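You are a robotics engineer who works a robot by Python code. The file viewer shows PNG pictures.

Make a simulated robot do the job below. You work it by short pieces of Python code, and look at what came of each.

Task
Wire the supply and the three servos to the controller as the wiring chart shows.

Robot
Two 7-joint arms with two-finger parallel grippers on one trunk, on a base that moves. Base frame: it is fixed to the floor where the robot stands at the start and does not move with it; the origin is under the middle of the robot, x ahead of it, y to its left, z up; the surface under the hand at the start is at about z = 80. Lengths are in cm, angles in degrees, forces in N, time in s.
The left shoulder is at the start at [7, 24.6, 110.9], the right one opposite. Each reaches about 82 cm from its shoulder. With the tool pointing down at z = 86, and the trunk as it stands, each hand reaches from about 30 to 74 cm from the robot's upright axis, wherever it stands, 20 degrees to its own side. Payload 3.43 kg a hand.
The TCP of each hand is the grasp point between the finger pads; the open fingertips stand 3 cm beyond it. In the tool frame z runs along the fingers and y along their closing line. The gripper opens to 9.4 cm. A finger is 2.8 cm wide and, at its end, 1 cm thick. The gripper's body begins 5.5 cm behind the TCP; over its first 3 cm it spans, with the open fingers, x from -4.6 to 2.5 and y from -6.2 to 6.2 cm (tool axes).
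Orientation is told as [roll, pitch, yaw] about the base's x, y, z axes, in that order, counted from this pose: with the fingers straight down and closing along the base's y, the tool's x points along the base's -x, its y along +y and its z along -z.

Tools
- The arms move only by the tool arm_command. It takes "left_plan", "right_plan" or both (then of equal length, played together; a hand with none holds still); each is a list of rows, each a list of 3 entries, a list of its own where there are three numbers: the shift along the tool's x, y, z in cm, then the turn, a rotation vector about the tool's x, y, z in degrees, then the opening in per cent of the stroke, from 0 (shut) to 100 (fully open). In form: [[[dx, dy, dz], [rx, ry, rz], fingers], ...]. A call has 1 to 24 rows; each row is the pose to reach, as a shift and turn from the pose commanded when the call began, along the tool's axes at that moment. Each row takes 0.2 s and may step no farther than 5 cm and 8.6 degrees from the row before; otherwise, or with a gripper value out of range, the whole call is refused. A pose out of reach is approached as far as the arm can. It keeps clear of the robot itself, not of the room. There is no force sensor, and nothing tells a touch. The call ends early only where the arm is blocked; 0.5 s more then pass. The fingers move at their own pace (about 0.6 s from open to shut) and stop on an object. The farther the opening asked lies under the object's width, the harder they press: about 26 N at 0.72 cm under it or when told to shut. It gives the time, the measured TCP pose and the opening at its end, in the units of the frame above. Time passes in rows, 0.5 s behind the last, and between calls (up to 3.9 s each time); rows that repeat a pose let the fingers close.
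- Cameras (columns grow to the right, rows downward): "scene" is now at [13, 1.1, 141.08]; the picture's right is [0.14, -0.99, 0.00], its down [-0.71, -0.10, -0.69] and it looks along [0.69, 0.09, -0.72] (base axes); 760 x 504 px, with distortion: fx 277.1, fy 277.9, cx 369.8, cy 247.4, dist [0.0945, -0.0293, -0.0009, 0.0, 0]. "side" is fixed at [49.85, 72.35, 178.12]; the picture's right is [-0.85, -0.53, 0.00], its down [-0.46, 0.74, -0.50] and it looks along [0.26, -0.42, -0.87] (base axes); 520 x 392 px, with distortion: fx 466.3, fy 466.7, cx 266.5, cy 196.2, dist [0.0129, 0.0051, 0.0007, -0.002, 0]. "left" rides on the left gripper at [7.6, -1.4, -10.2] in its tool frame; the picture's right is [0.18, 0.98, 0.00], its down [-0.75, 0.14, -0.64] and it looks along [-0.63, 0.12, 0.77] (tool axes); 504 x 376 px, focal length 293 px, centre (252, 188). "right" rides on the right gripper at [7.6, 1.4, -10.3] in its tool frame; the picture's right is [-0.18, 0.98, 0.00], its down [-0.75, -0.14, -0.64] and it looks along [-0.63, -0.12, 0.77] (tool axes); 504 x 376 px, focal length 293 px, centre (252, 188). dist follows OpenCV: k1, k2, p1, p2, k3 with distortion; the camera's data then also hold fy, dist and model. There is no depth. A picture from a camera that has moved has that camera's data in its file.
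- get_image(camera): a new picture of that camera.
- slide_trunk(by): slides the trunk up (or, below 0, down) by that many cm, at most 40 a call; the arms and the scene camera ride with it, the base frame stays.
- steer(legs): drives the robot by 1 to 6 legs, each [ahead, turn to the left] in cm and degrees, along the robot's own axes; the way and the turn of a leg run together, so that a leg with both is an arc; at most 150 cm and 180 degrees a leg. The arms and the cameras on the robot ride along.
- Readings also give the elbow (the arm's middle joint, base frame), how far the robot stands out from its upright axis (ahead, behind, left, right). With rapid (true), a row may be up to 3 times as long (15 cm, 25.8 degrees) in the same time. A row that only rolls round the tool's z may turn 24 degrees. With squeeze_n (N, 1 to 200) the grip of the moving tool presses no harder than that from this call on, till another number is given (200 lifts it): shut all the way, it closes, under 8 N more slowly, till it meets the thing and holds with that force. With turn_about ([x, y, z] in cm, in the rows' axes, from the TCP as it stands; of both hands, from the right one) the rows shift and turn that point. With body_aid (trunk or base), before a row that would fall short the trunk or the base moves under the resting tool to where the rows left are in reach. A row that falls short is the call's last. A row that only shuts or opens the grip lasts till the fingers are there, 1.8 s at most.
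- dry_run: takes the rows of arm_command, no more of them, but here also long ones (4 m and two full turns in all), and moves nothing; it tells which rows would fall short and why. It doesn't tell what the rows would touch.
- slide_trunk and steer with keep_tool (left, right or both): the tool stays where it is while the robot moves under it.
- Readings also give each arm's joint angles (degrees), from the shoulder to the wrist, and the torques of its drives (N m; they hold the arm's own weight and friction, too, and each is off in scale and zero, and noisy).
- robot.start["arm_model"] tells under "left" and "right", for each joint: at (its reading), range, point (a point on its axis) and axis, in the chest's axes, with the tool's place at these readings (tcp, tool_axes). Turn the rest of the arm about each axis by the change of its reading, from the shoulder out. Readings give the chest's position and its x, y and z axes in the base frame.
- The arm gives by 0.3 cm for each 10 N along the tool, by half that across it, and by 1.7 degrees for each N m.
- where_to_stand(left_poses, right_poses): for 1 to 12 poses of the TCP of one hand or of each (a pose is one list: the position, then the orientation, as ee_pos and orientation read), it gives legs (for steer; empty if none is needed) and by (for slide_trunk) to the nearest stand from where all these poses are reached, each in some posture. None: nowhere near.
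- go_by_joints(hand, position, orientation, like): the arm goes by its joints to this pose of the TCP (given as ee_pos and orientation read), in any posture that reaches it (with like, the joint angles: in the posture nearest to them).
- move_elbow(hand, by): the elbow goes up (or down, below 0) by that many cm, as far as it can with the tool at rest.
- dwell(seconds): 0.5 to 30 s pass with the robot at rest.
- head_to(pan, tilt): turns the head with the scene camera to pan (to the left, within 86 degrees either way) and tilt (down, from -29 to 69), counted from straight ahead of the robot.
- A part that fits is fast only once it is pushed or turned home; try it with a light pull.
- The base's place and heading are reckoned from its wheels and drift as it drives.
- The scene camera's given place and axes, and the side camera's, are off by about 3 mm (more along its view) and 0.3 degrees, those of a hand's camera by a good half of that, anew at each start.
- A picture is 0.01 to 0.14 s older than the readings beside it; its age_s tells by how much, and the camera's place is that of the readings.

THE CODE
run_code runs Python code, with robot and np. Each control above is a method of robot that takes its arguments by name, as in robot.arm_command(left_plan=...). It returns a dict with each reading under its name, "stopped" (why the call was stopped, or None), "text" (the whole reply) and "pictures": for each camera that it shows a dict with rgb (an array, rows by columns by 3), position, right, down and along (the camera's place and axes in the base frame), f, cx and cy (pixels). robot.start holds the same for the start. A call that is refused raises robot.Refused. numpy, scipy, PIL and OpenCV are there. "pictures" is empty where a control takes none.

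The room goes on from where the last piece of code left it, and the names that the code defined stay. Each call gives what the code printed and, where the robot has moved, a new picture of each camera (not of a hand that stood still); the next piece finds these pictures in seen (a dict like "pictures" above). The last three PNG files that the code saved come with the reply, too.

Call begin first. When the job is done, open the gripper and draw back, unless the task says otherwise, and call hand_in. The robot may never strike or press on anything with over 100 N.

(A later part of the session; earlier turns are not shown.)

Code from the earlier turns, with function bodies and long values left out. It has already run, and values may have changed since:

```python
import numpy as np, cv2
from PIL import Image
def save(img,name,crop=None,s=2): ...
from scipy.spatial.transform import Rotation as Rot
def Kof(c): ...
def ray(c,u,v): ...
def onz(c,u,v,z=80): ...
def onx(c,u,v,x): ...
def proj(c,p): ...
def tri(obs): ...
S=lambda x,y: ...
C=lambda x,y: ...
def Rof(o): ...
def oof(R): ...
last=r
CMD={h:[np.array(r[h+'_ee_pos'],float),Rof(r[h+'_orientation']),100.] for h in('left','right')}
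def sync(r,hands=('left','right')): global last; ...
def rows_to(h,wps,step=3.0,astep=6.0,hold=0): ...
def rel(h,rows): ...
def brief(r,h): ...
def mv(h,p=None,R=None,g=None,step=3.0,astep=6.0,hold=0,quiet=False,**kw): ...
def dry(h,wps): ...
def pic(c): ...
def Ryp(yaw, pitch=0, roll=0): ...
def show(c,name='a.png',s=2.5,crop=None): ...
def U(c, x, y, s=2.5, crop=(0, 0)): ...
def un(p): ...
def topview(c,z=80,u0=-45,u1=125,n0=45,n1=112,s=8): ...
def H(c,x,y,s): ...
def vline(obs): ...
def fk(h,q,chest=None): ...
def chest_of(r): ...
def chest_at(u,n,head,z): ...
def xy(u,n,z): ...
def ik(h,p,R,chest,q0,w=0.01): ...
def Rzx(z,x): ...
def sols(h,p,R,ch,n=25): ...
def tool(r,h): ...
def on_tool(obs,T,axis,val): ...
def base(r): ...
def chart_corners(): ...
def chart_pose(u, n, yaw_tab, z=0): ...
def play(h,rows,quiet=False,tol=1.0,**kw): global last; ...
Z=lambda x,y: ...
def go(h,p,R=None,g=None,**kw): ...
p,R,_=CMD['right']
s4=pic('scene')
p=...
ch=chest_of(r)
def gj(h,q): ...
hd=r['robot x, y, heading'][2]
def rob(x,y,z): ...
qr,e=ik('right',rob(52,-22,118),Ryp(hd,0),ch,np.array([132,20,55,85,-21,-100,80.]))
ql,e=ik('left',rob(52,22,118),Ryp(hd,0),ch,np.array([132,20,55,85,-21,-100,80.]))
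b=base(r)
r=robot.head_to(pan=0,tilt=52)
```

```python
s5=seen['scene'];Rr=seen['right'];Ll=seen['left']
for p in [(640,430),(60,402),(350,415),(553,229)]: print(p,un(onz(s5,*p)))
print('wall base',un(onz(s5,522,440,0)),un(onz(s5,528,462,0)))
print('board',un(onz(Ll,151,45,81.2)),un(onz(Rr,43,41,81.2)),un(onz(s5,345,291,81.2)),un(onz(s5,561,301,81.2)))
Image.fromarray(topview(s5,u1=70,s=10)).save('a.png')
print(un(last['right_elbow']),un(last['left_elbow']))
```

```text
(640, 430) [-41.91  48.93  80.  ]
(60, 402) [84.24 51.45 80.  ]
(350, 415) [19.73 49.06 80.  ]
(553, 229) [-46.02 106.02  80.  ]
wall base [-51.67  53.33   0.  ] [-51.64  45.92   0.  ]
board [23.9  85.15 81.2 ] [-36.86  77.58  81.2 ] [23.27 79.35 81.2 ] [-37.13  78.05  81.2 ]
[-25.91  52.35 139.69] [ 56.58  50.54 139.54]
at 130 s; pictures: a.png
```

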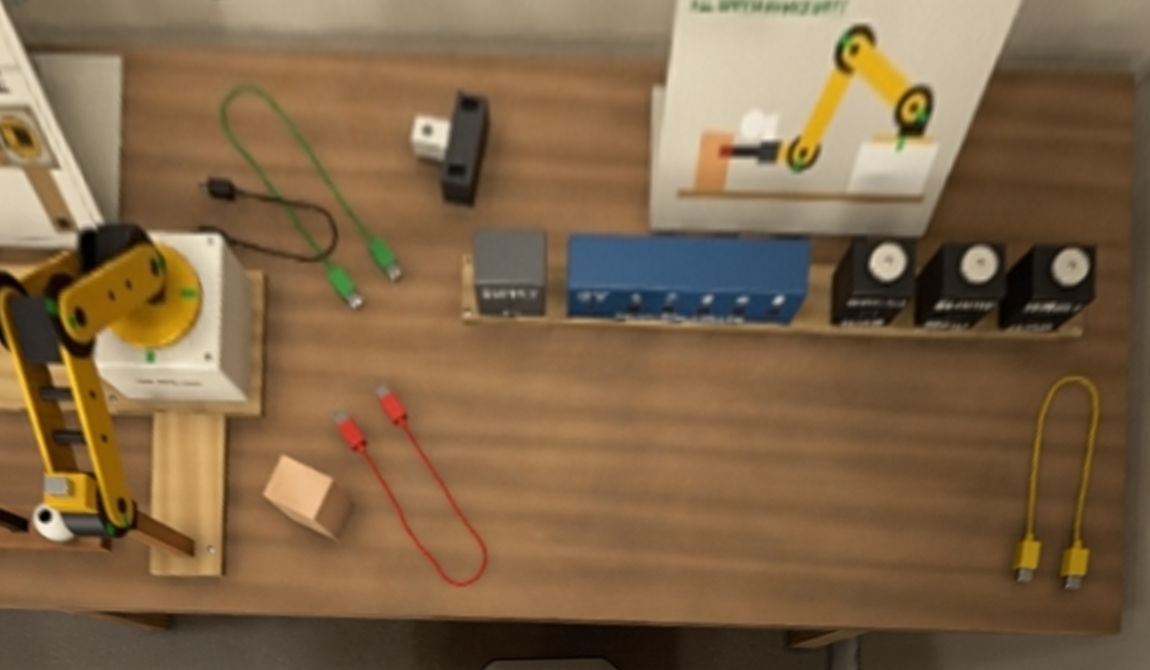

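```python
pFL=xy(23.5,79.15,0)
TH=np.radians(7.4);HD=7.4
OFF=np.zeros(3)
def xy(u,n,z): return np.array([-np.sin(TH)*u+np.cos(TH)*n,np.cos(TH)*u+np.sin(TH)*n,z])+OFF
def un(p):
    p=np.array(p,float)-OFF
    return np.array([-np.sin(TH)*p[0]+np.cos(TH)*p[1],np.cos(TH)*p[0]+np.sin(TH)*p[1],p[2]])
OFF=pFL-xy(26.2,80.1,0);print(OFF)
def base(r):
    x,y,h=r['robot x, y, heading'];q=un([x,y,0]);return np.array([q[0],q[1],h-HD])
def RT(yaw=0,pitch=0,roll=0): return Ryp(HD+yaw,pitch,roll)
def brief(r,h):
    print(h,'t',r['t'],'unz',un(r[h+'_ee_pos']),'ori',r[h+'_orientation'],'gap',r[h+'_finger_gap'],'elbow',un(r[h+'_elbow']).round(0),'q',np.round(r[h+'_joint angles']),r['stopped'])
def topview(c,z=80,u0=-45,u1=125,n0=45,n1=112,s=8):
    us=np.arange(u1,u0,-1/s);ns=np.arange(n1,n0,-1/s)
    UU,NN=np.meshgrid(us,ns)
    X=-np.sin(TH)*UU+np.cos(TH)*NN+OFF[0];Y=np.cos(TH)*UU+np.sin(TH)*NN+OFF[1]
    pts=np.stack([X,Y,X*0+z],-1).reshape(-1,3)
    uv=proj(c,pts).astype(np.float32).reshape(*X.shape,2)
    return cv2.remap(c['rgb'],uv[...,0],uv[...,1],cv2.INTER_CUBIC)
print(base(last))
r=robot.slide_trunk(by=-4);sync(r)
r=go('right',xy(-3,74,105),RT(0,10),100)
r=go('right',xy(0,73,90),RT(0,28))
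V1=pic('right');show(V1)
```

```text
[-1.37 -1.1   0.  ]
[16.22 27.57  2.5 ]
right t 133.5 unz [ -3.02  73.84 104.74] ori [0.1, -10.0, 7.3] gap 9.36 elbow [-29.  52. 133.] q [139.  52.  43. 123. -55. -78.  84.] None
right t 135.3 unz [-0.17 73.04 89.84] ori [0.0, -27.8, 7.3] gap 9.36 elbow [-26.  58. 127.] q [ 115.   45.   38.  130. -115.  -64.  120.] None
at 135 s; pictures: scene, right, left, side, a.png
```

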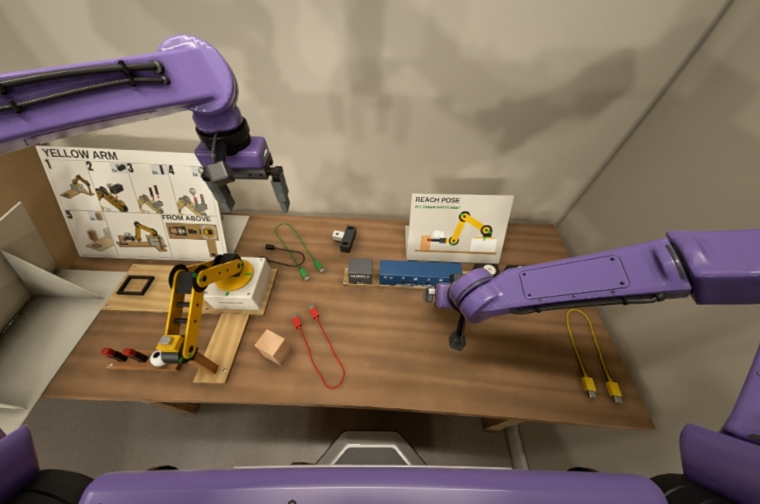

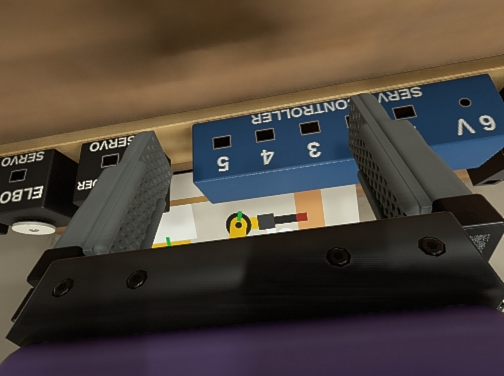

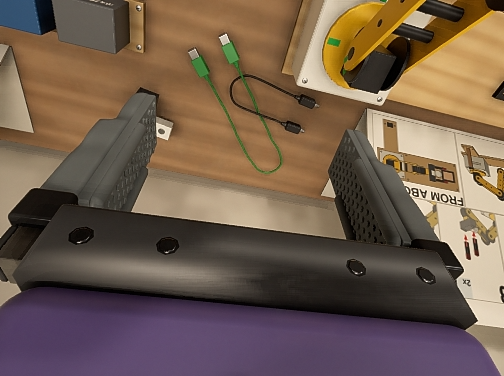

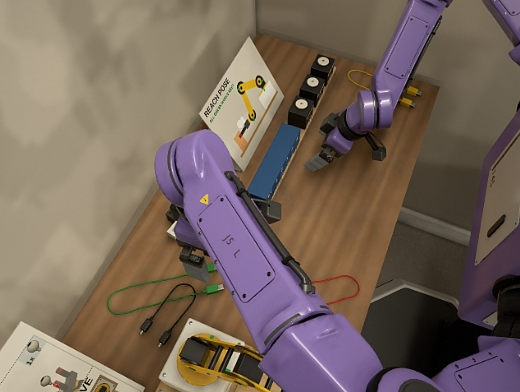

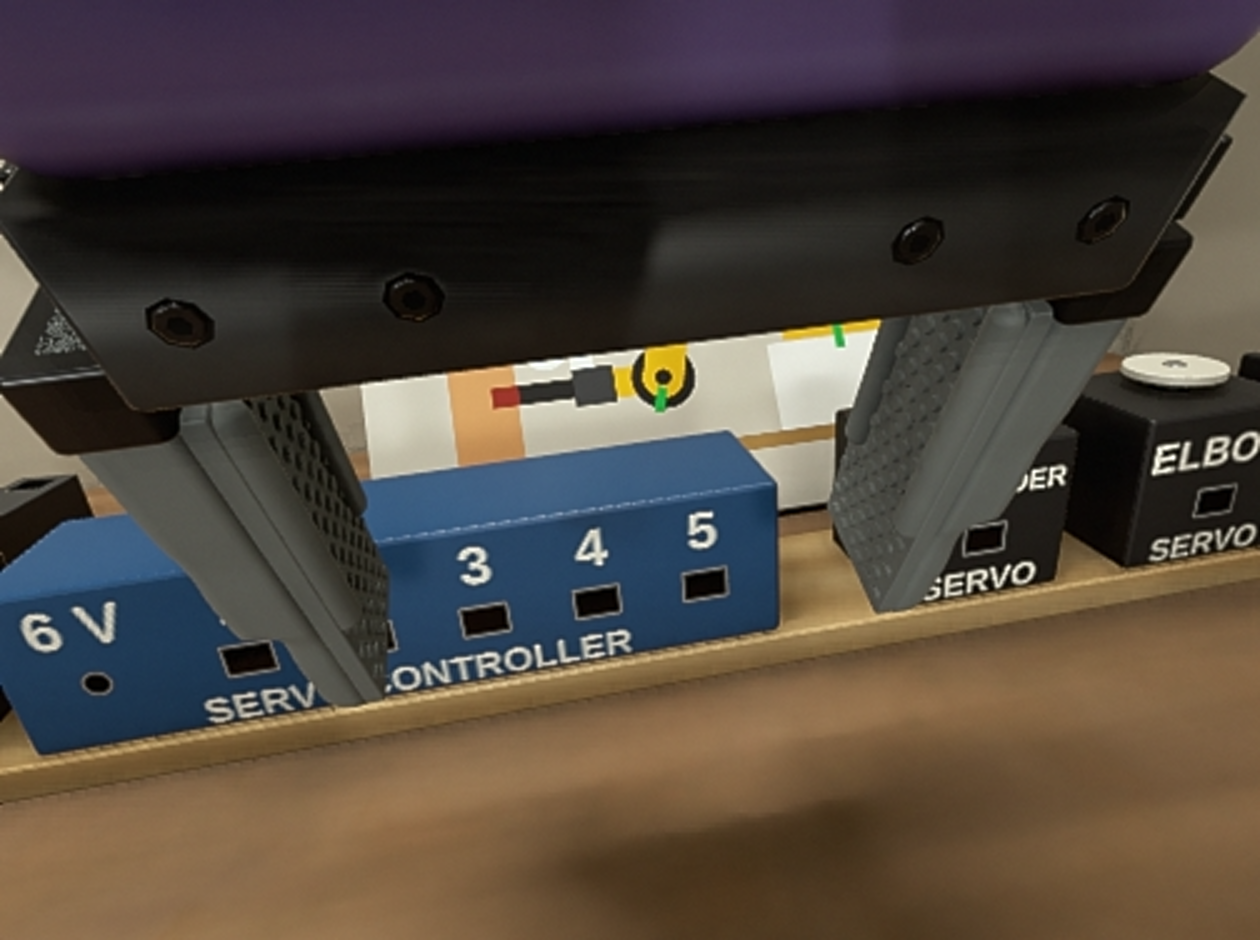

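```python
def faceview(c,n=81,u0=-36,u1=26,z0=80,z1=88,s=25):
    us=np.arange(u1,u0,-1/s);zs=np.arange(z1,z0,-1/s)
    UU,ZZ=np.meshgrid(us,zs)
    X=-np.sin(TH)*UU+np.cos(TH)*n+OFF[0];Y=np.cos(TH)*UU+np.sin(TH)*n+OFF[1]
    pts=np.stack([X,Y,ZZ],-1).reshape(-1,3)
    uv=proj(c,pts).astype(np.float32).reshape(*X.shape,2)
    return cv2.remap(c['rgb'],uv[...,0],uv[...,1],cv2.INTER_CUBIC)
def shot(h,wait=0.5):
    if wait: robot.dwell(seconds=wait)
    c=dict(pic(h));c['cmd']=[x.copy() if hasattr(x,'copy') else x for x in CMD[h]];return c
VR=[shot('right')]
for (u,n,z,yaw,pit) in [(1,75.5,87.5,0,36),(8,75,89,15,25),(-8,75,89,-15,25),(-20,75,89,-10,25),(-24,76,93,-10,10)]:
    r=go('right',xy(u,n,z),RT(yaw,pit));VR.append(shot('right'))
Image.fromarray(np.vstack([faceview(c,s=22) for c in VR])).save('a.png')
show(VR[1],'b.png',8,(160,190,340,300))
```

```text
right t 136.7 unz [ 1.1  75.62 87.44] ori [0.4, -35.9, 7.2] gap 9.36 elbow [-24.  59. 124.] q [ 107.   41.   40.  125. -129.  -66.  131.] None
right t 138.5 unz [ 8.18 74.79 88.86] ori [-0.1, -25.1, 22.3] gap 9.36 elbow [-19.  62. 127.] q [ 111.   30.   43.  120. -109.  -54.  107.] None
right t 140.7 unz [-7.83 74.93 89.02] ori [0.0, -25.2, -7.4] gap 9.36 elbow [-29.  55. 127.] q [ 120.   52.   30.  126. -110.  -62.  120.] None
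right t 142.9 unz [-19.84  75.05  88.86] ori [0.0, -24.9, -2.5] gap 9.36 elbow [-36.  43. 122.] q [ 139.   79.   13.  122. -110.  -57.   83.] None
right t 144.5 unz [-23.94  76.    92.93] ori [0.0, -10.0, -2.5] gap 9.36 elbow [-35.  44. 125.] q [144.  76.  16. 110. -74. -69.  61.] None
at 145 s; pictures: scene, right, side, a.png, b.png
```

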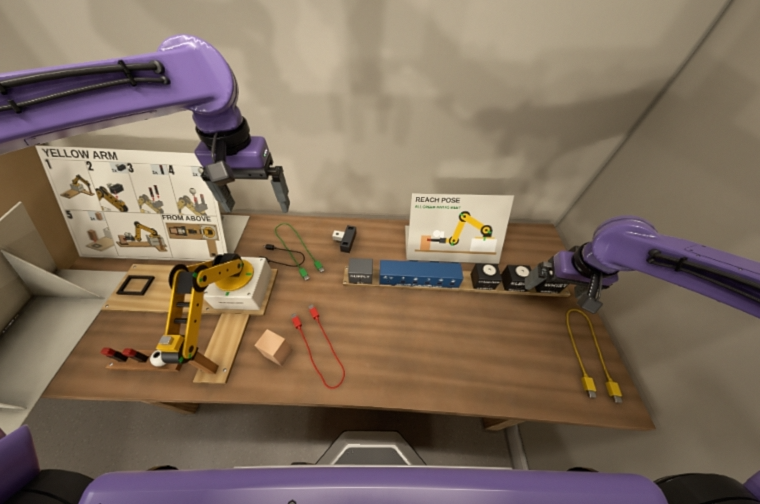

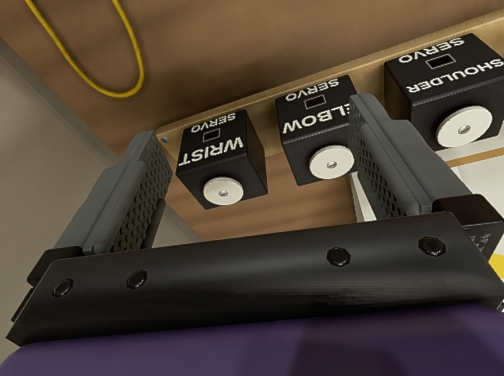

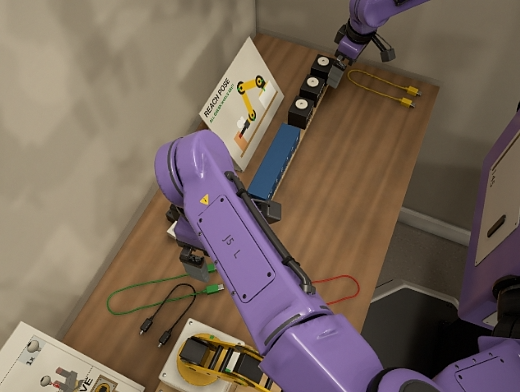

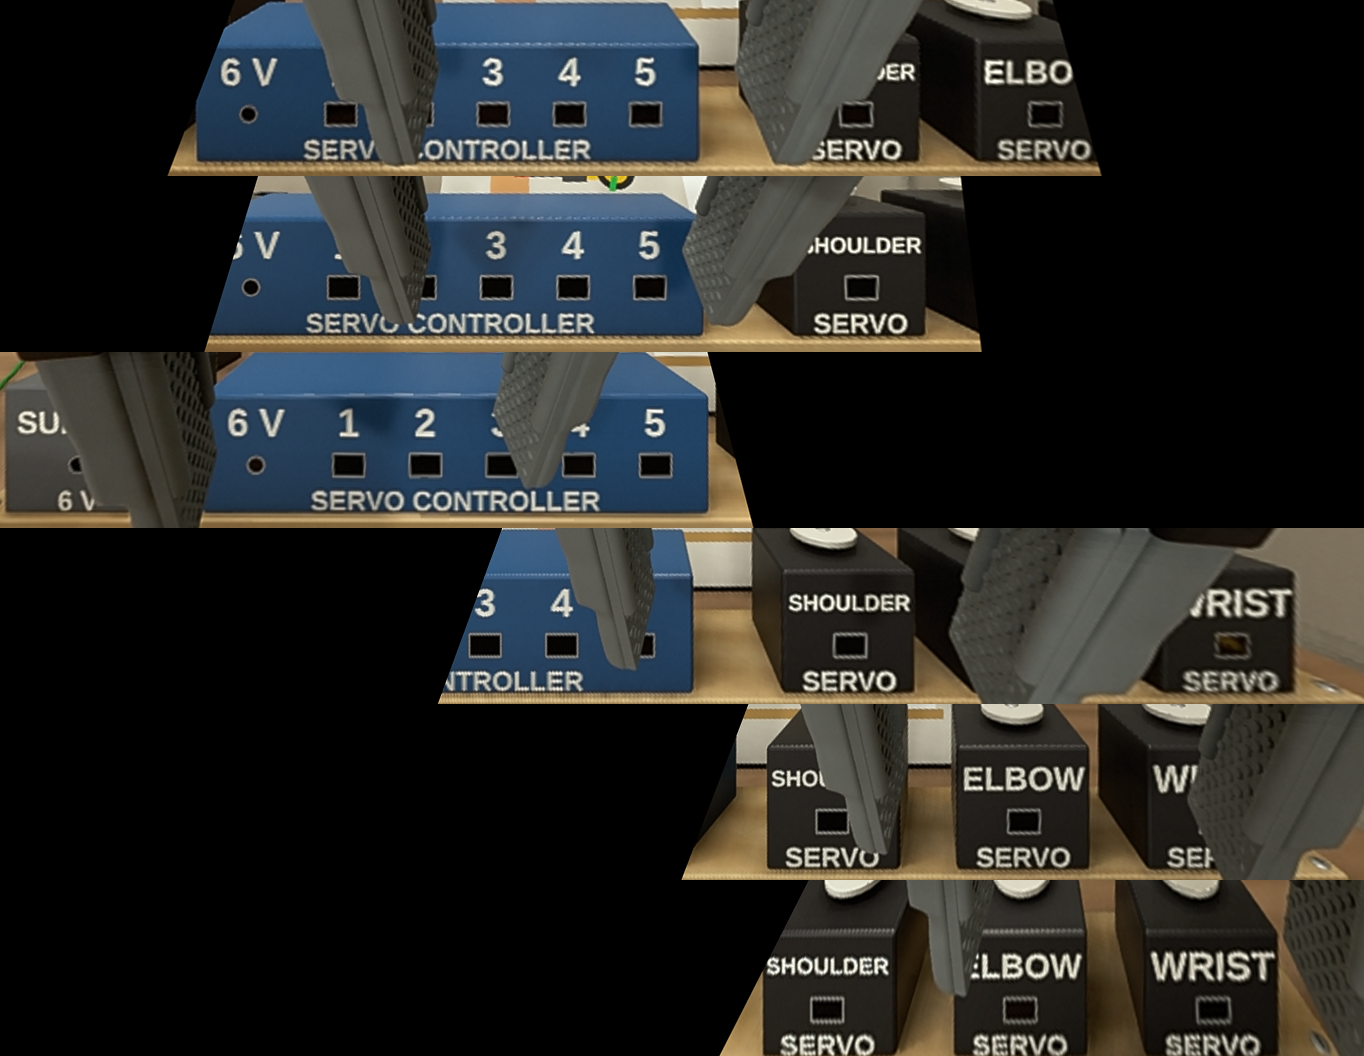

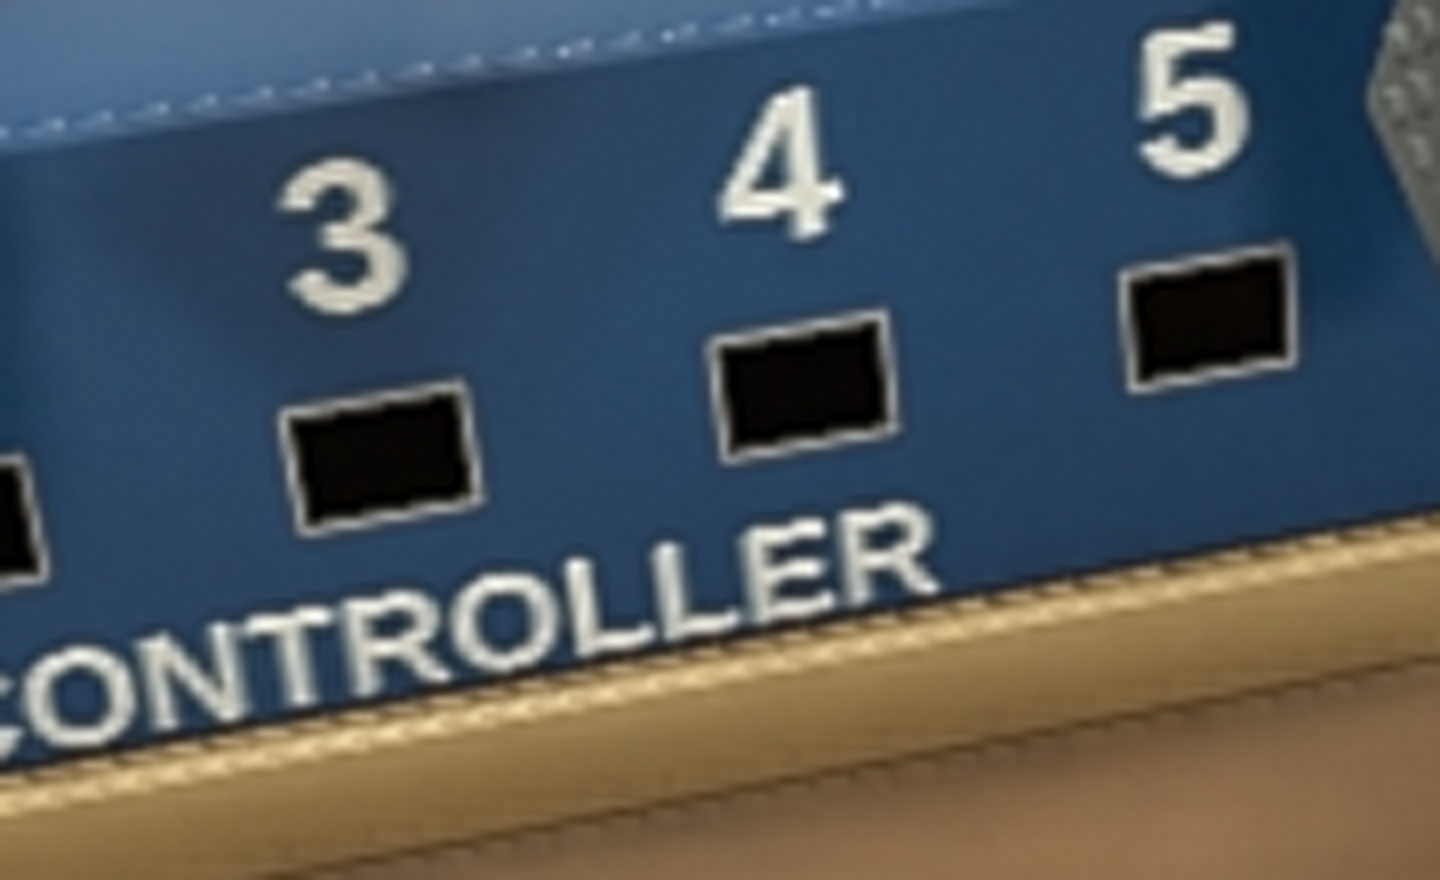

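```python
def patch(c,u,z,n=81,w=1.5,hh=1.2,s=50):
    us=u+w-(np.arange(int(2*w*s)+1))/s;zs=z+hh-(np.arange(int(2*hh*s)+1))/s
    UU,ZZ=np.meshgrid(us,zs)
    X=-np.sin(TH)*UU+np.cos(TH)*n+OFF[0];Y=np.cos(TH)*UU+np.sin(TH)*n+OFF[1]
    uv=proj(c,np.stack([X,Y,ZZ],-1).reshape(-1,3)).astype(np.float32).reshape(*X.shape,2)
    return cv2.remap(c['rgb'],uv[...,0],uv[...,1],cv2.INTER_CUBIC),us,zs
def tmpl(kind,s=50):
    k=4;W=int(1.8*s)+1;Hh=int(1.4*s)+1
    yy,xx=np.mgrid[:Hh,:W];x=(xx-(W-1)/2)/s;y=(yy-(Hh-1)/2)/s
    d=np.maximum(abs(x)-0.68,abs(y)-0.48) if kind=='r' else np.hypot(x,y)-0.37
    t=np.where(d<0,0.0,0.3)+0.6*np.exp(-(d/0.05)**2)
    return t.astype(np.float32)
def findsock(c,u,z,kind='r',n=81):
    im,us,zs=patch(c,u,z,n);g=im.astype(np.float32).mean(2);t=tmpl(kind)
    m=cv2.matchTemplate(g,t,cv2.TM_CCOEFF_NORMED);_,mx,_,(i,j)=cv2.minMaxLoc(m)
    uu=us[i+(t.shape[1]-1)//2];zz=zs[j+(t.shape[0]-1)//2]
    return proj(c,xy(uu,n,zz)),mx,(uu,zz)
man={0:{'6V':(248,114),'1':(340,114),'3':(493,114),'4':(569,114),'5':(646,114),'SH':(856,114),'EL':(1045,114)},
1:{'6V':(251,287),'1':(343,287),'3':(496,287),'4':(572,287),'5':(649,287),'SH':(861,287)},
2:{'6V':(256,465),'1':(348,465),'2':(425,465),'4':(578,465),'5':(655,465)},
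3:{'3':(485,645),'4':(562,645),'SH':(850,645),'WR':(1232,645)},
4:{'SH':(832,821),'EL':(1024,821)},5:{'SH':(827,1009),'EL':(1020,1009),'WR':(1213,1009)}}
OBS=[]
for i,d in man.items():
    for k,(x,y) in d.items():
        uv,mx,uz=findsock(VR[i],26-x/22,88-(y-176*i)/22,'c' if k=='6V' else 'r');OBS.append((i,k,uv));print(i,k,np.array(uz),round(mx,2))
for k in ['6V','1','3','4','5','SH','EL','WR']:
    p,e=tri([(VR[i],*uv) for i,kk,uv in OBS if kk==k]);print(k,un(p),e)
```

```text
0 6V [14.73 82.82] 0.91
0 1 [10.53 82.82] 0.88
0 3 [ 3.59 82.82] 0.89
0 4 [ 0.14 82.82] 0.89
0 5 [-3.32 82.82] 0.9
0 SH [-12.89  82.82] 0.83
0 EL [-21.5   82.82] 0.84
1 6V [14.61 82.95] 0.95
1 1 [10.41 82.95] 0.89
1 3 [ 3.45 82.95] 0.88
1 4 [-0.04 82.95] 0.88
1 5 [-3.52 82.95] 0.87
1 SH [-13.14  82.93] 0.85
2 6V [14.38 82.88] 0.92
2 1 [10.16 82.88] 0.88
2 2 [ 6.68 82.9 ] 0.86
2 4 [-0.29 82.86] 0.89
2 5 [-3.77 82.86] 0.88
3 3 [ 3.97 82.68] 0.89
3 4 [ 0.49 82.68] 0.89
3 SH [-12.62  82.68] 0.84
3 WR [-30.    82.66] 0.74
4 SH [-11.8   82.68] 0.83
4 EL [-20.53  82.68] 0.85
5 SH [-11.57  82.12] 0.82
5 EL [-20.34  82.12] 0.81
5 WR [-29.14  82.12] 0.78
6V [14.08 80.2  83.36] [0.08, 0.05, 0.07]
1 [10.02 80.1  83.42] [0.07, 0.05, 0.08]
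3 [ 3.42 79.8  83.55] [0.04, 0.06, 0.01]
4 [ 0.17 79.78 83.6 ] [0.03, 0.08, 0.09, 0.03]
5 [-3.13 79.92 83.52] [0.06, 0.07, 0.08]
SH [-12.15  79.99  83.43] [0.04, 0.08, 0.08, 0.07, 0.08]
EL [-20.35  80.03  83.42] [0.03, 0.07, 0.04]
WR [-28.64  80.15  83.29] [0.01, 0.01]
at 145 s; pictures: none, as the robot has not moved
```

```python
r=go('right',xy(-10,76,100),RT(0,0))
print(un(onz(s5,317,317,80.5)),un(onz(s5,300,328,80.5)))
r=go('left',xy(33,76,104),RT(0,0))
r=go('left',xy(33,74,92),RT(10,0))
W1=shot('left');show(W1)
```

```text
right t 146.7 unz [-10.08  75.86  99.88] ori [0.0, -0.1, 7.6] gap 9.36 elbow [-29.  52. 133.] q [139.  51.  30. 112. -47. -76.  64.] None
[32.96 72.32 80.5 ] [36.97 69.07 80.5 ]
left t 148.2 unz [ 33.06  76.17 103.8 ] ori [0.2, 0.3, 7.8] gap 9.38 elbow [ 56.  54. 134.] q [128.  33.  50. 104. -39. -81.  75.] None
left t 149.7 unz [32.81 74.05 91.82] ori [0.0, 0.1, 17.4] gap 9.38 elbow [ 55.  57. 130.] q [117.  30.  43. 107. -56. -64.  86.] None
at 150 s; pictures: scene, right, left, side, a.png
```

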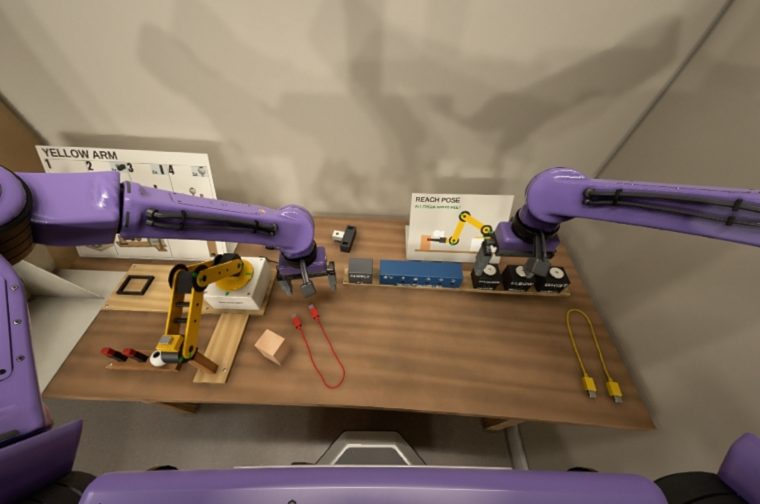

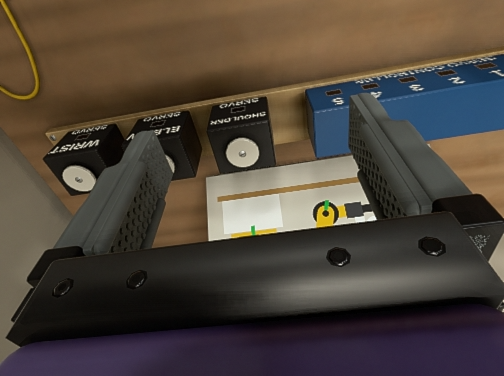

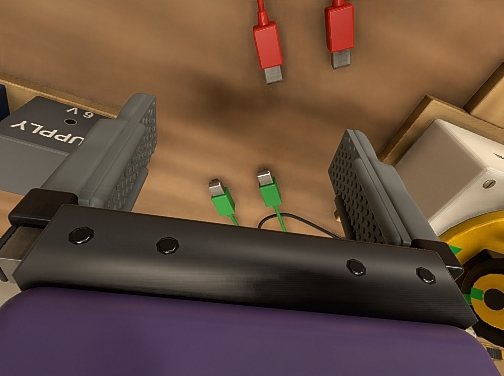

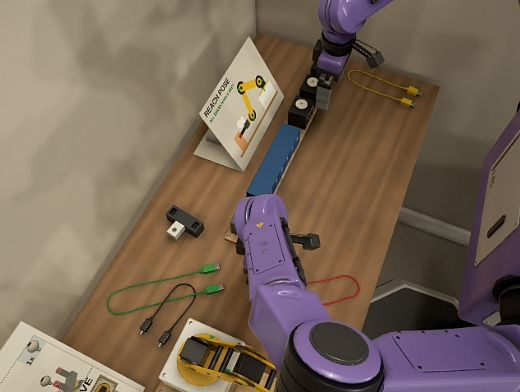

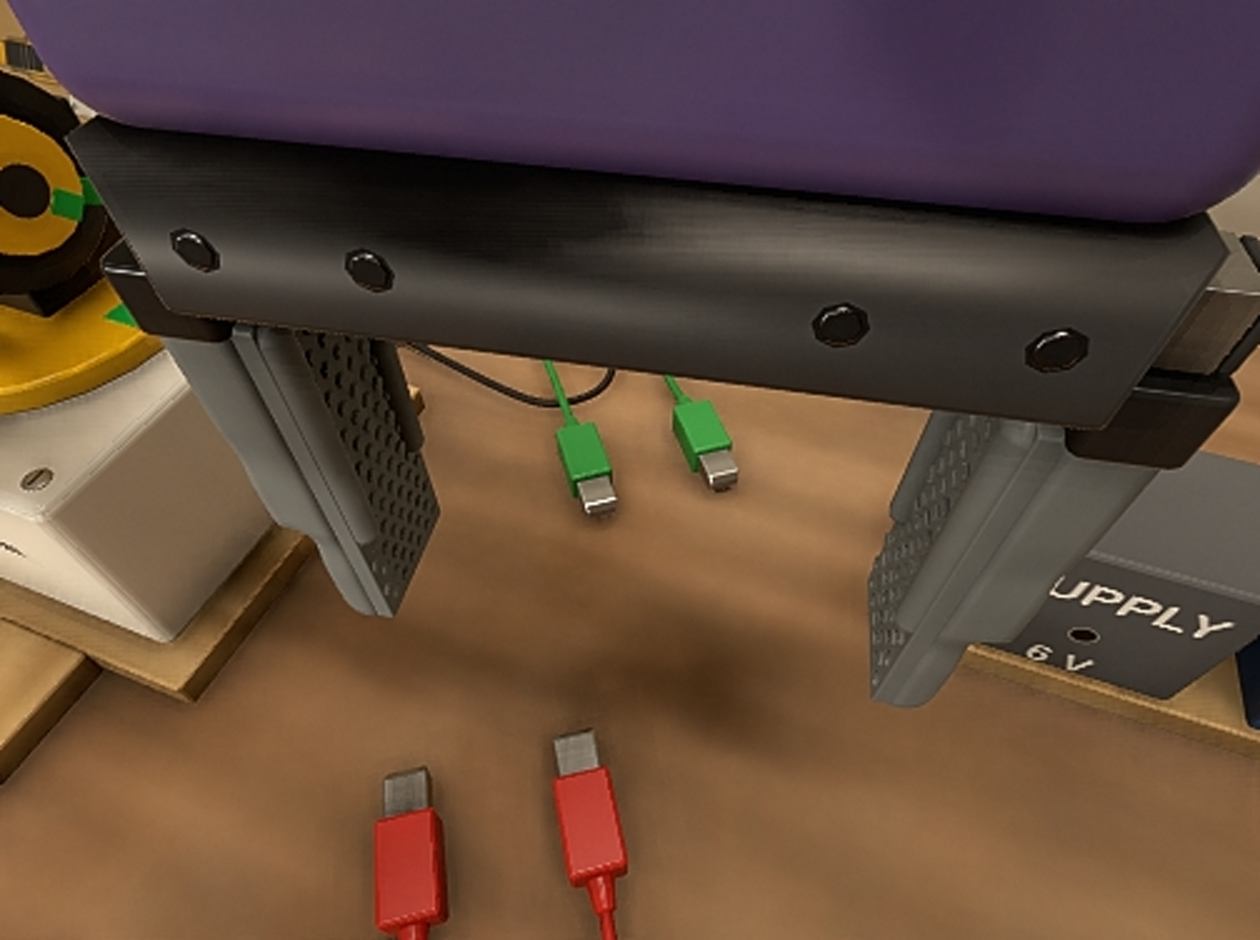

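```python
r=go('left',xy(34,81,88),RT(10,15))
W2=shot('left');show(W2,'a.png',6,(150,150,370,330))
r=go('left',xy(38,87,91),RT(0,0))
W3=shot('left');show(W3,'b.png',3)
```

```text
left t 151.4 unz [33.95 81.19 88.02] ori [-0.2, -14.8, 17.5] gap 9.38 elbow [ 53.  59. 128.] q [112.  25.  40.  99. -78. -52.  93.] None
left t 153.1 unz [37.88 87.04 91.02] ori [-0.1, 0.1, 7.4] gap 9.38 elbow [ 53.  60. 124.] q [102.  25.  51.  71. -45. -75.  55.] None
at 154 s; pictures: scene, left, side, a.png, b.png
```

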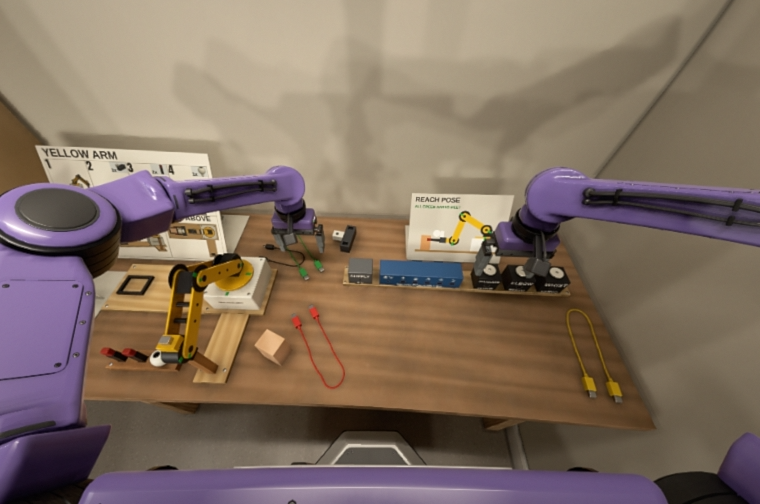

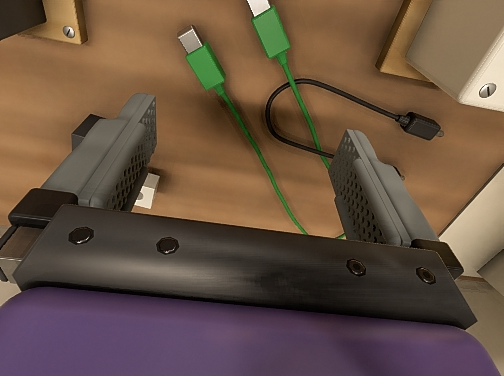

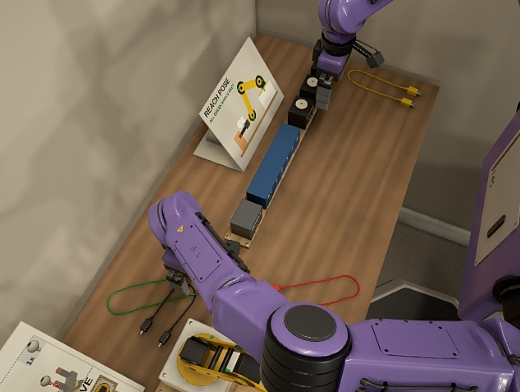

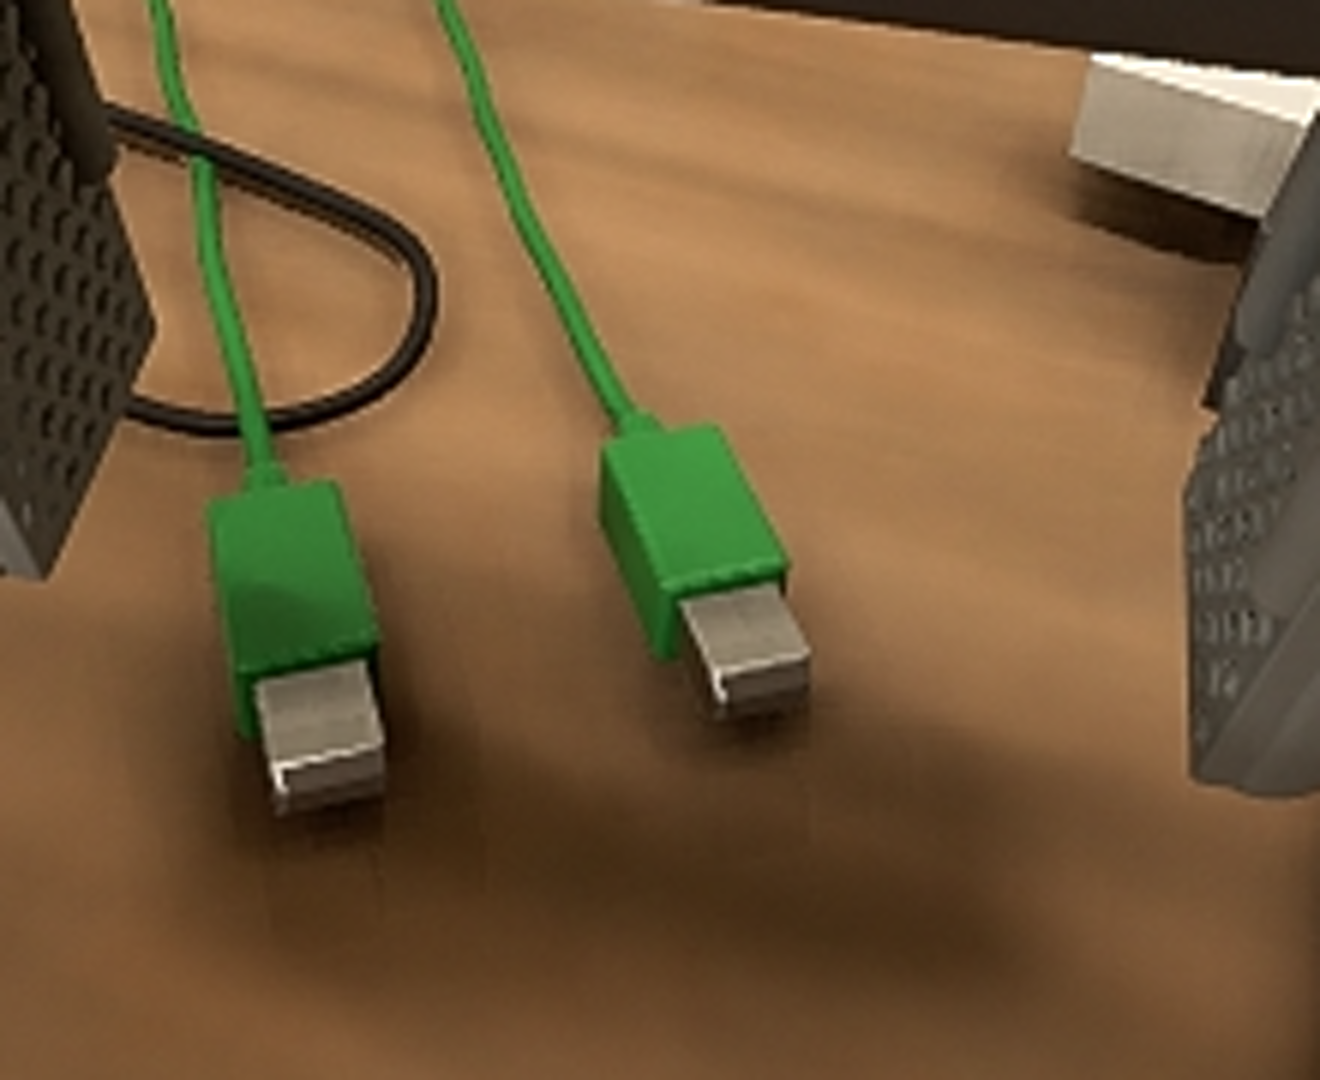

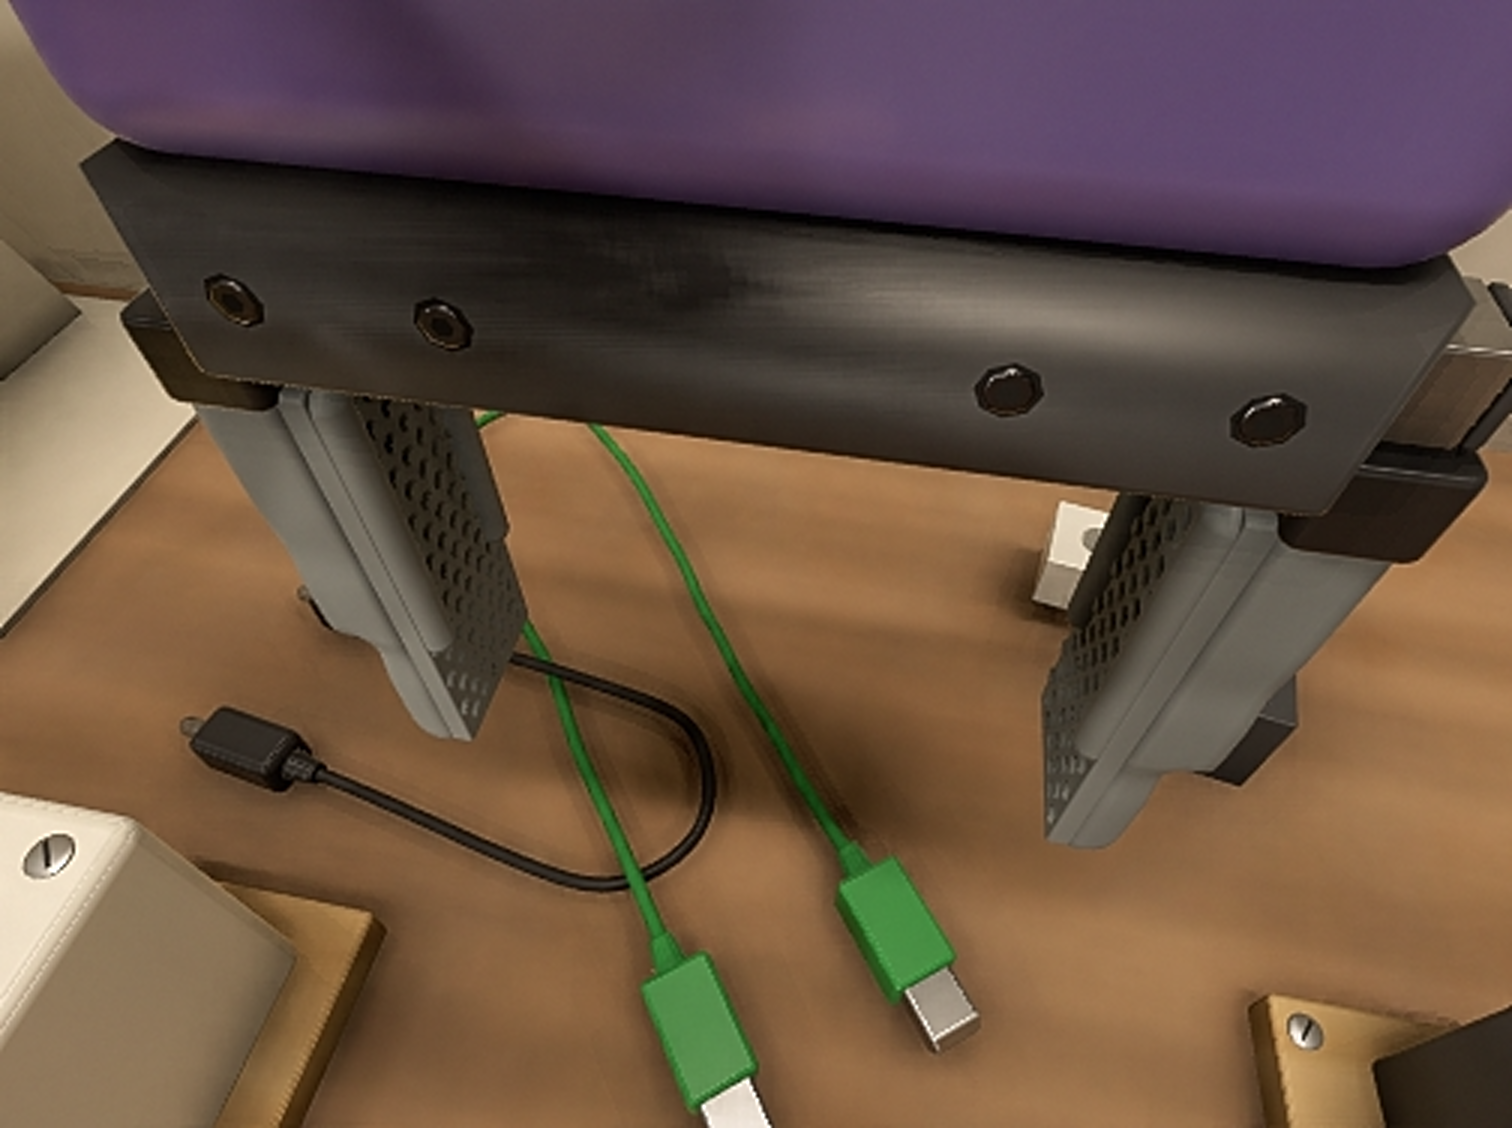

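```python
pa={'RL':((601,443),(838,880)),'RR':((718,427),(895,857)),'FL':((662,588),(897,990)),'FR':((790,562),(955,958)),'mL':((722,672),(935,1040)),'mR':((808,652),(978,1015))}
Q={}
for k,(a,b) in pa.items():
    p,e=tri([U(W2,*a,6,(150,150)),U(W3,*b,3)]);Q[k]=un(p);print(k,Q[k],e)
for a,b in (('RL','RR'),('FL','FR'),('RL','FL'),('RR','FR'),('mL','mR')): print(a,b,np.linalg.norm(Q[a]-Q[b]))
print('tip len',np.linalg.norm(((Q['mL']+Q['mR'])-(Q['FL']+Q['FR']))[:2]/2))
r=go('left',xy(38,80,108),RT(0,0))
r=go('left',xy(52,72,122),RT(0,0))
r=go('right',xy(10,72,98),RT(15,0))
r=go('right',xy(31.5,69,92),RT(28,0))
X1=shot('right');show(X1)
```

```text
RL [35.88 87.1  80.93] [0.03, 0.03]
RR [34.61 87.87 81.01] [0.0, 0.0]
FL [34.35 84.96 81.08] [0.02, 0.02]
FR [33.14 85.84 81.14] [0.02, 0.02]
mL [33.43 84.22 80.86] [0.03, 0.03]
mR [32.6  84.84 80.91] [0.0, 0.0]
RL RR 1.4797053812053629
FL FR 1.498021633460558
RL FL 2.639426925602219
RR FR 2.512841489412283
mL mR 1.0349019879065602
tip len 1.1318345935528455
left t 155.6 unz [ 37.92  80.25 108.05] ori [-0.1, -0.2, 7.3] gap 9.38 elbow [ 57.  54. 133.] q [128.  36.  52.  94. -34. -91.  68.] None
left t 157.7 unz [ 52.08  72.24 122.  ] ori [-0.1, -0.1, 7.3] gap 9.38 elbow [ 65.  42. 134.] q [ 155.   58.   44.   99.  -17. -122.   70.] None
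right t 159.7 unz [10.01 72.04 97.84] ori [0.0, 0.1, 22.1] gap 9.36 elbow [-16.  60. 135.] q [126.  22.  47. 111. -46. -66.  74.] None
right t 161.9 unz [31.49 69.1  91.94] ori [-0.2, -0.1, 35.2] gap 9.36 elbow [  3.  62. 127.] q [109. -15.  56.  78. -42. -69.  73.] None
at 162 s; pictures: scene, right, left, side, a.png
```

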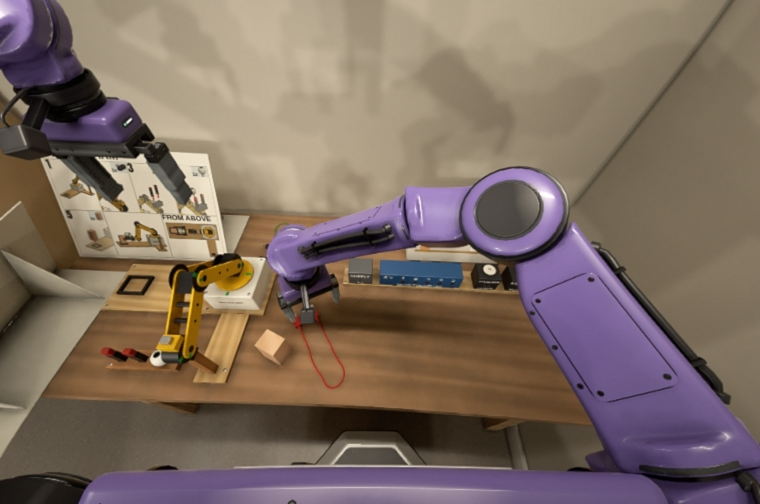

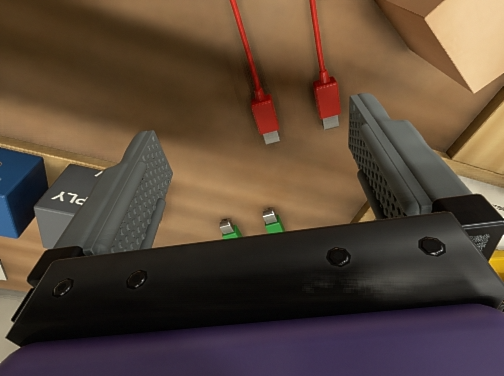

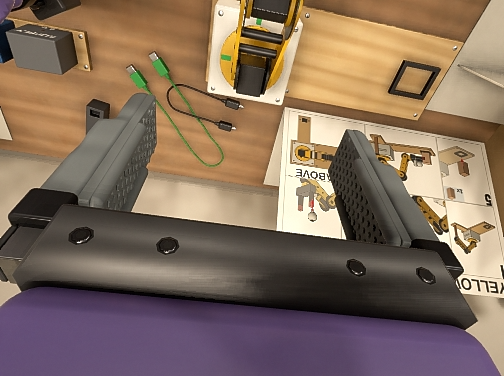

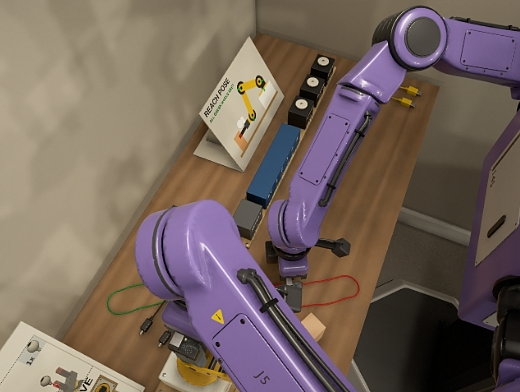

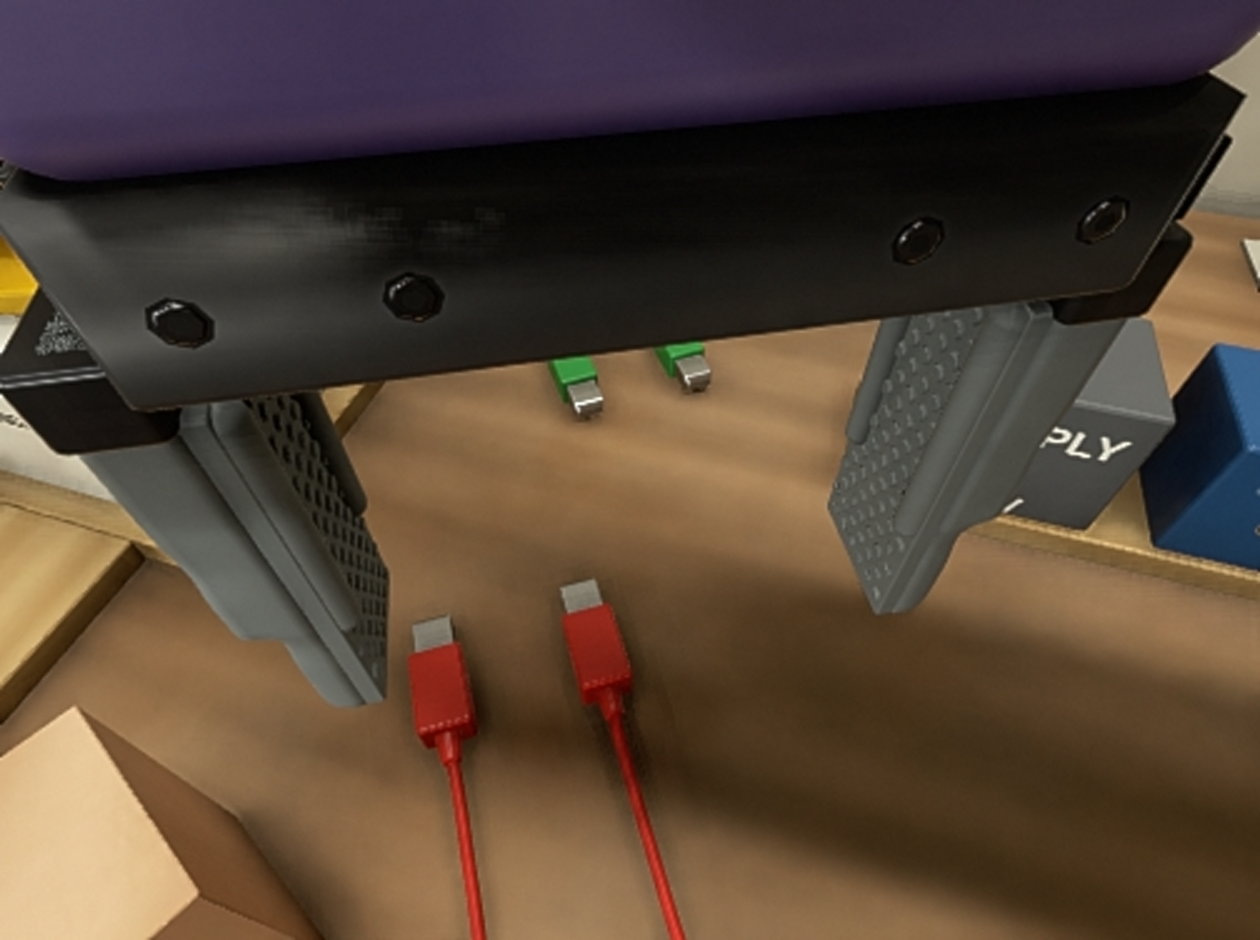

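```python
from scipy.optimize import minimize
PL=dict(L=2.6,W=1.56,H=1.1,tl=1.2,tw=1.1,th=0.7)
BK=dict(L=2.2,W=1.2,H=1.2,tl=1.0,tw=0.55,th=0.55)
def box(a0,a1,w,h): return np.array([[a,l,z] for a in(a0,a1) for l in(-w/2,w/2) for z in(-h/2,h/2)])
EDG=[(0,1),(2,3),(4,5),(6,7),(0,2),(1,3),(4,6),(5,7),(0,4),(1,5),(2,6),(3,7)]
def Rplug(yaw,pitch=0,roll=0): return Rot.from_euler('ZYX',[HD+yaw,-pitch,roll],degrees=True).as_matrix()
def colmap(rgb,col):
    f=rgb.astype(np.float32)+4;R,G,B=f[...,0],f[...,1],f[...,2]
    if col=='red': m=(R/(G+B)-1.05)/0.5
    if col=='green': m=(G/(R+B)-0.55)/0.3
    if col=='yellow': m=((R+G)/(2*B)-2.0)/1.2
    if col=='black': m=(95-R)/30
    return np.clip(m,0,1)
def silh(c,p,R,M,x0,y0,w,h,k=6):
    im=np.zeros((h*k,w*k),np.uint8)
    for b in (box(-M['L'],0,M['W'],M['H']),box(-M['L']-0.8,-M['L'],0.5,0.5)):
        uv=(proj(c,b@R.T+p)-[x0,y0]+.5)*k-.5
        cv2.fillConvexPoly(im,cv2.convexHull((uv*16).astype(np.int32)),255,cv2.LINE_8,4)
    return cv2.resize(im,(w,h),interpolation=cv2.INTER_AREA)/255.
def fit_table(c,col,u,n,yaw,M=PL,z=None,roll=0):
    z=80+(M['H'] if abs(roll)<45 else M['W'])/2 if z is None else z
    uv=proj(c,box(-M['L']-0.9,0.7,M['W']+1.2,M['H'])@Rplug(yaw).T+xy(u,n,z))
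    x0,y0=np.maximum(uv.min(0).astype(int)-2,0);x1,y1=uv.max(0).astype(int)+3
    m=colmap(c['rgb'],col)[y0:y1,x0:x1];h,w=m.shape
    f=lambda v:((silh(c,xy(v[0],v[1],z),Rplug(v[2]*20,0,roll),M,x0,y0,w,h)-m)**2).sum()
    v=np.array([u,n,yaw/20])
    for s in(0.5,0.15):
        v=minimize(f,v,method='Nelder-Mead',options=dict(initial_simplex=v+np.r_[np.zeros((1,3)),np.eye(3)*s],xatol=0.003,fatol=0.01)).x
    return np.array([v[0],v[1],z,v[2]*20]),f(v)
def overlay(c,items,center,half=45,s=8,rot=True,socks=(),gain=1.0):
    u,v=proj(c,center);x0=int(u-half);y0=int(v-half)
    pad=cv2.copyMakeBorder(c['rgb'],200,200,200,200,cv2.BORDER_CONSTANT)
    im=cv2.resize(pad[y0+200:y0+200+2*half,x0+200:x0+200+2*half],None,fx=s,fy=s,interpolation=cv2.INTER_CUBIC)
    if gain!=1: im=(255*(im/255.)**(1/gain)).astype(np.uint8)
    def ln(a,b,col): 
        a=(proj(c,a)-[x0,y0]+.5)*s-.5;b=(proj(c,b)-[x0,y0]+.5)*s-.5
        cv2.line(im,tuple((a*16).astype(int)),tuple((b*16).astype(int)),col,1,cv2.LINE_AA,4)
    for p,R,M in items:
        for b,col in((box(-M['L'],0,M['W'],M['H']),(0,255,255)),(box(0,M['tl'],M['tw'],M['th']),(255,0,255))):
            q=b@R.T+p
            for i,j in EDG: ln(q[i],q[j],col)
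    for q in socks:
        for i in range(len(q)): ln(q[i],q[(i+1)%len(q)],(0,255,0))
    return cv2.rotate(im,cv2.ROTATE_180) if rot else im
def out(ims,name='a.png'): Image.fromarray(np.hstack(ims)).save(name)
def guess(c,front,rear,z=81.1):
    a=un(onz(*front,z));b=un(onz(*rear,z));return a[0],a[1],np.degrees(np.arctan2(a[0]-b[0],a[1]-b[1]))
g=guess(X1,U(X1,588,610),U(X1,606,686));fa,e=fit_table(X1,'red',*g);print(g,fa,e)
g=guess(X1,U(X1,435,648),U(X1,446,730));fb,e=fit_table(X1,'red',*g);print(g,fb,e)
g=guess(W1,U(W1,582,772),U(W1,598,873));fl,e=fit_table(W1,'red',*g);print('left cam',fl,e)
it=lambda f,M=PL,roll=0:(xy(*f[:3]),Rplug(f[3],0,roll),M)
out([overlay(X1,[it(fa)],xy(*fa[:3]),42),overlay(W1,[it(fl)],xy(*fl[:3]),42)])
```

```text
(np.float64(34.01960868453), np.float64(72.33852995188431), np.float64(31.036370240572094)) [34.08 72.27 80.55 34.25] 136.7468763181966
(np.float64(38.11692040263985), np.float64(69.66810834518331), np.float64(33.55760755822604)) [38.15 69.6  80.55 34.42] 111.44377976562812
left cam [33.8  72.52 80.55 33.61] 151.231308550795
at 162 s; pictures: a.png
```

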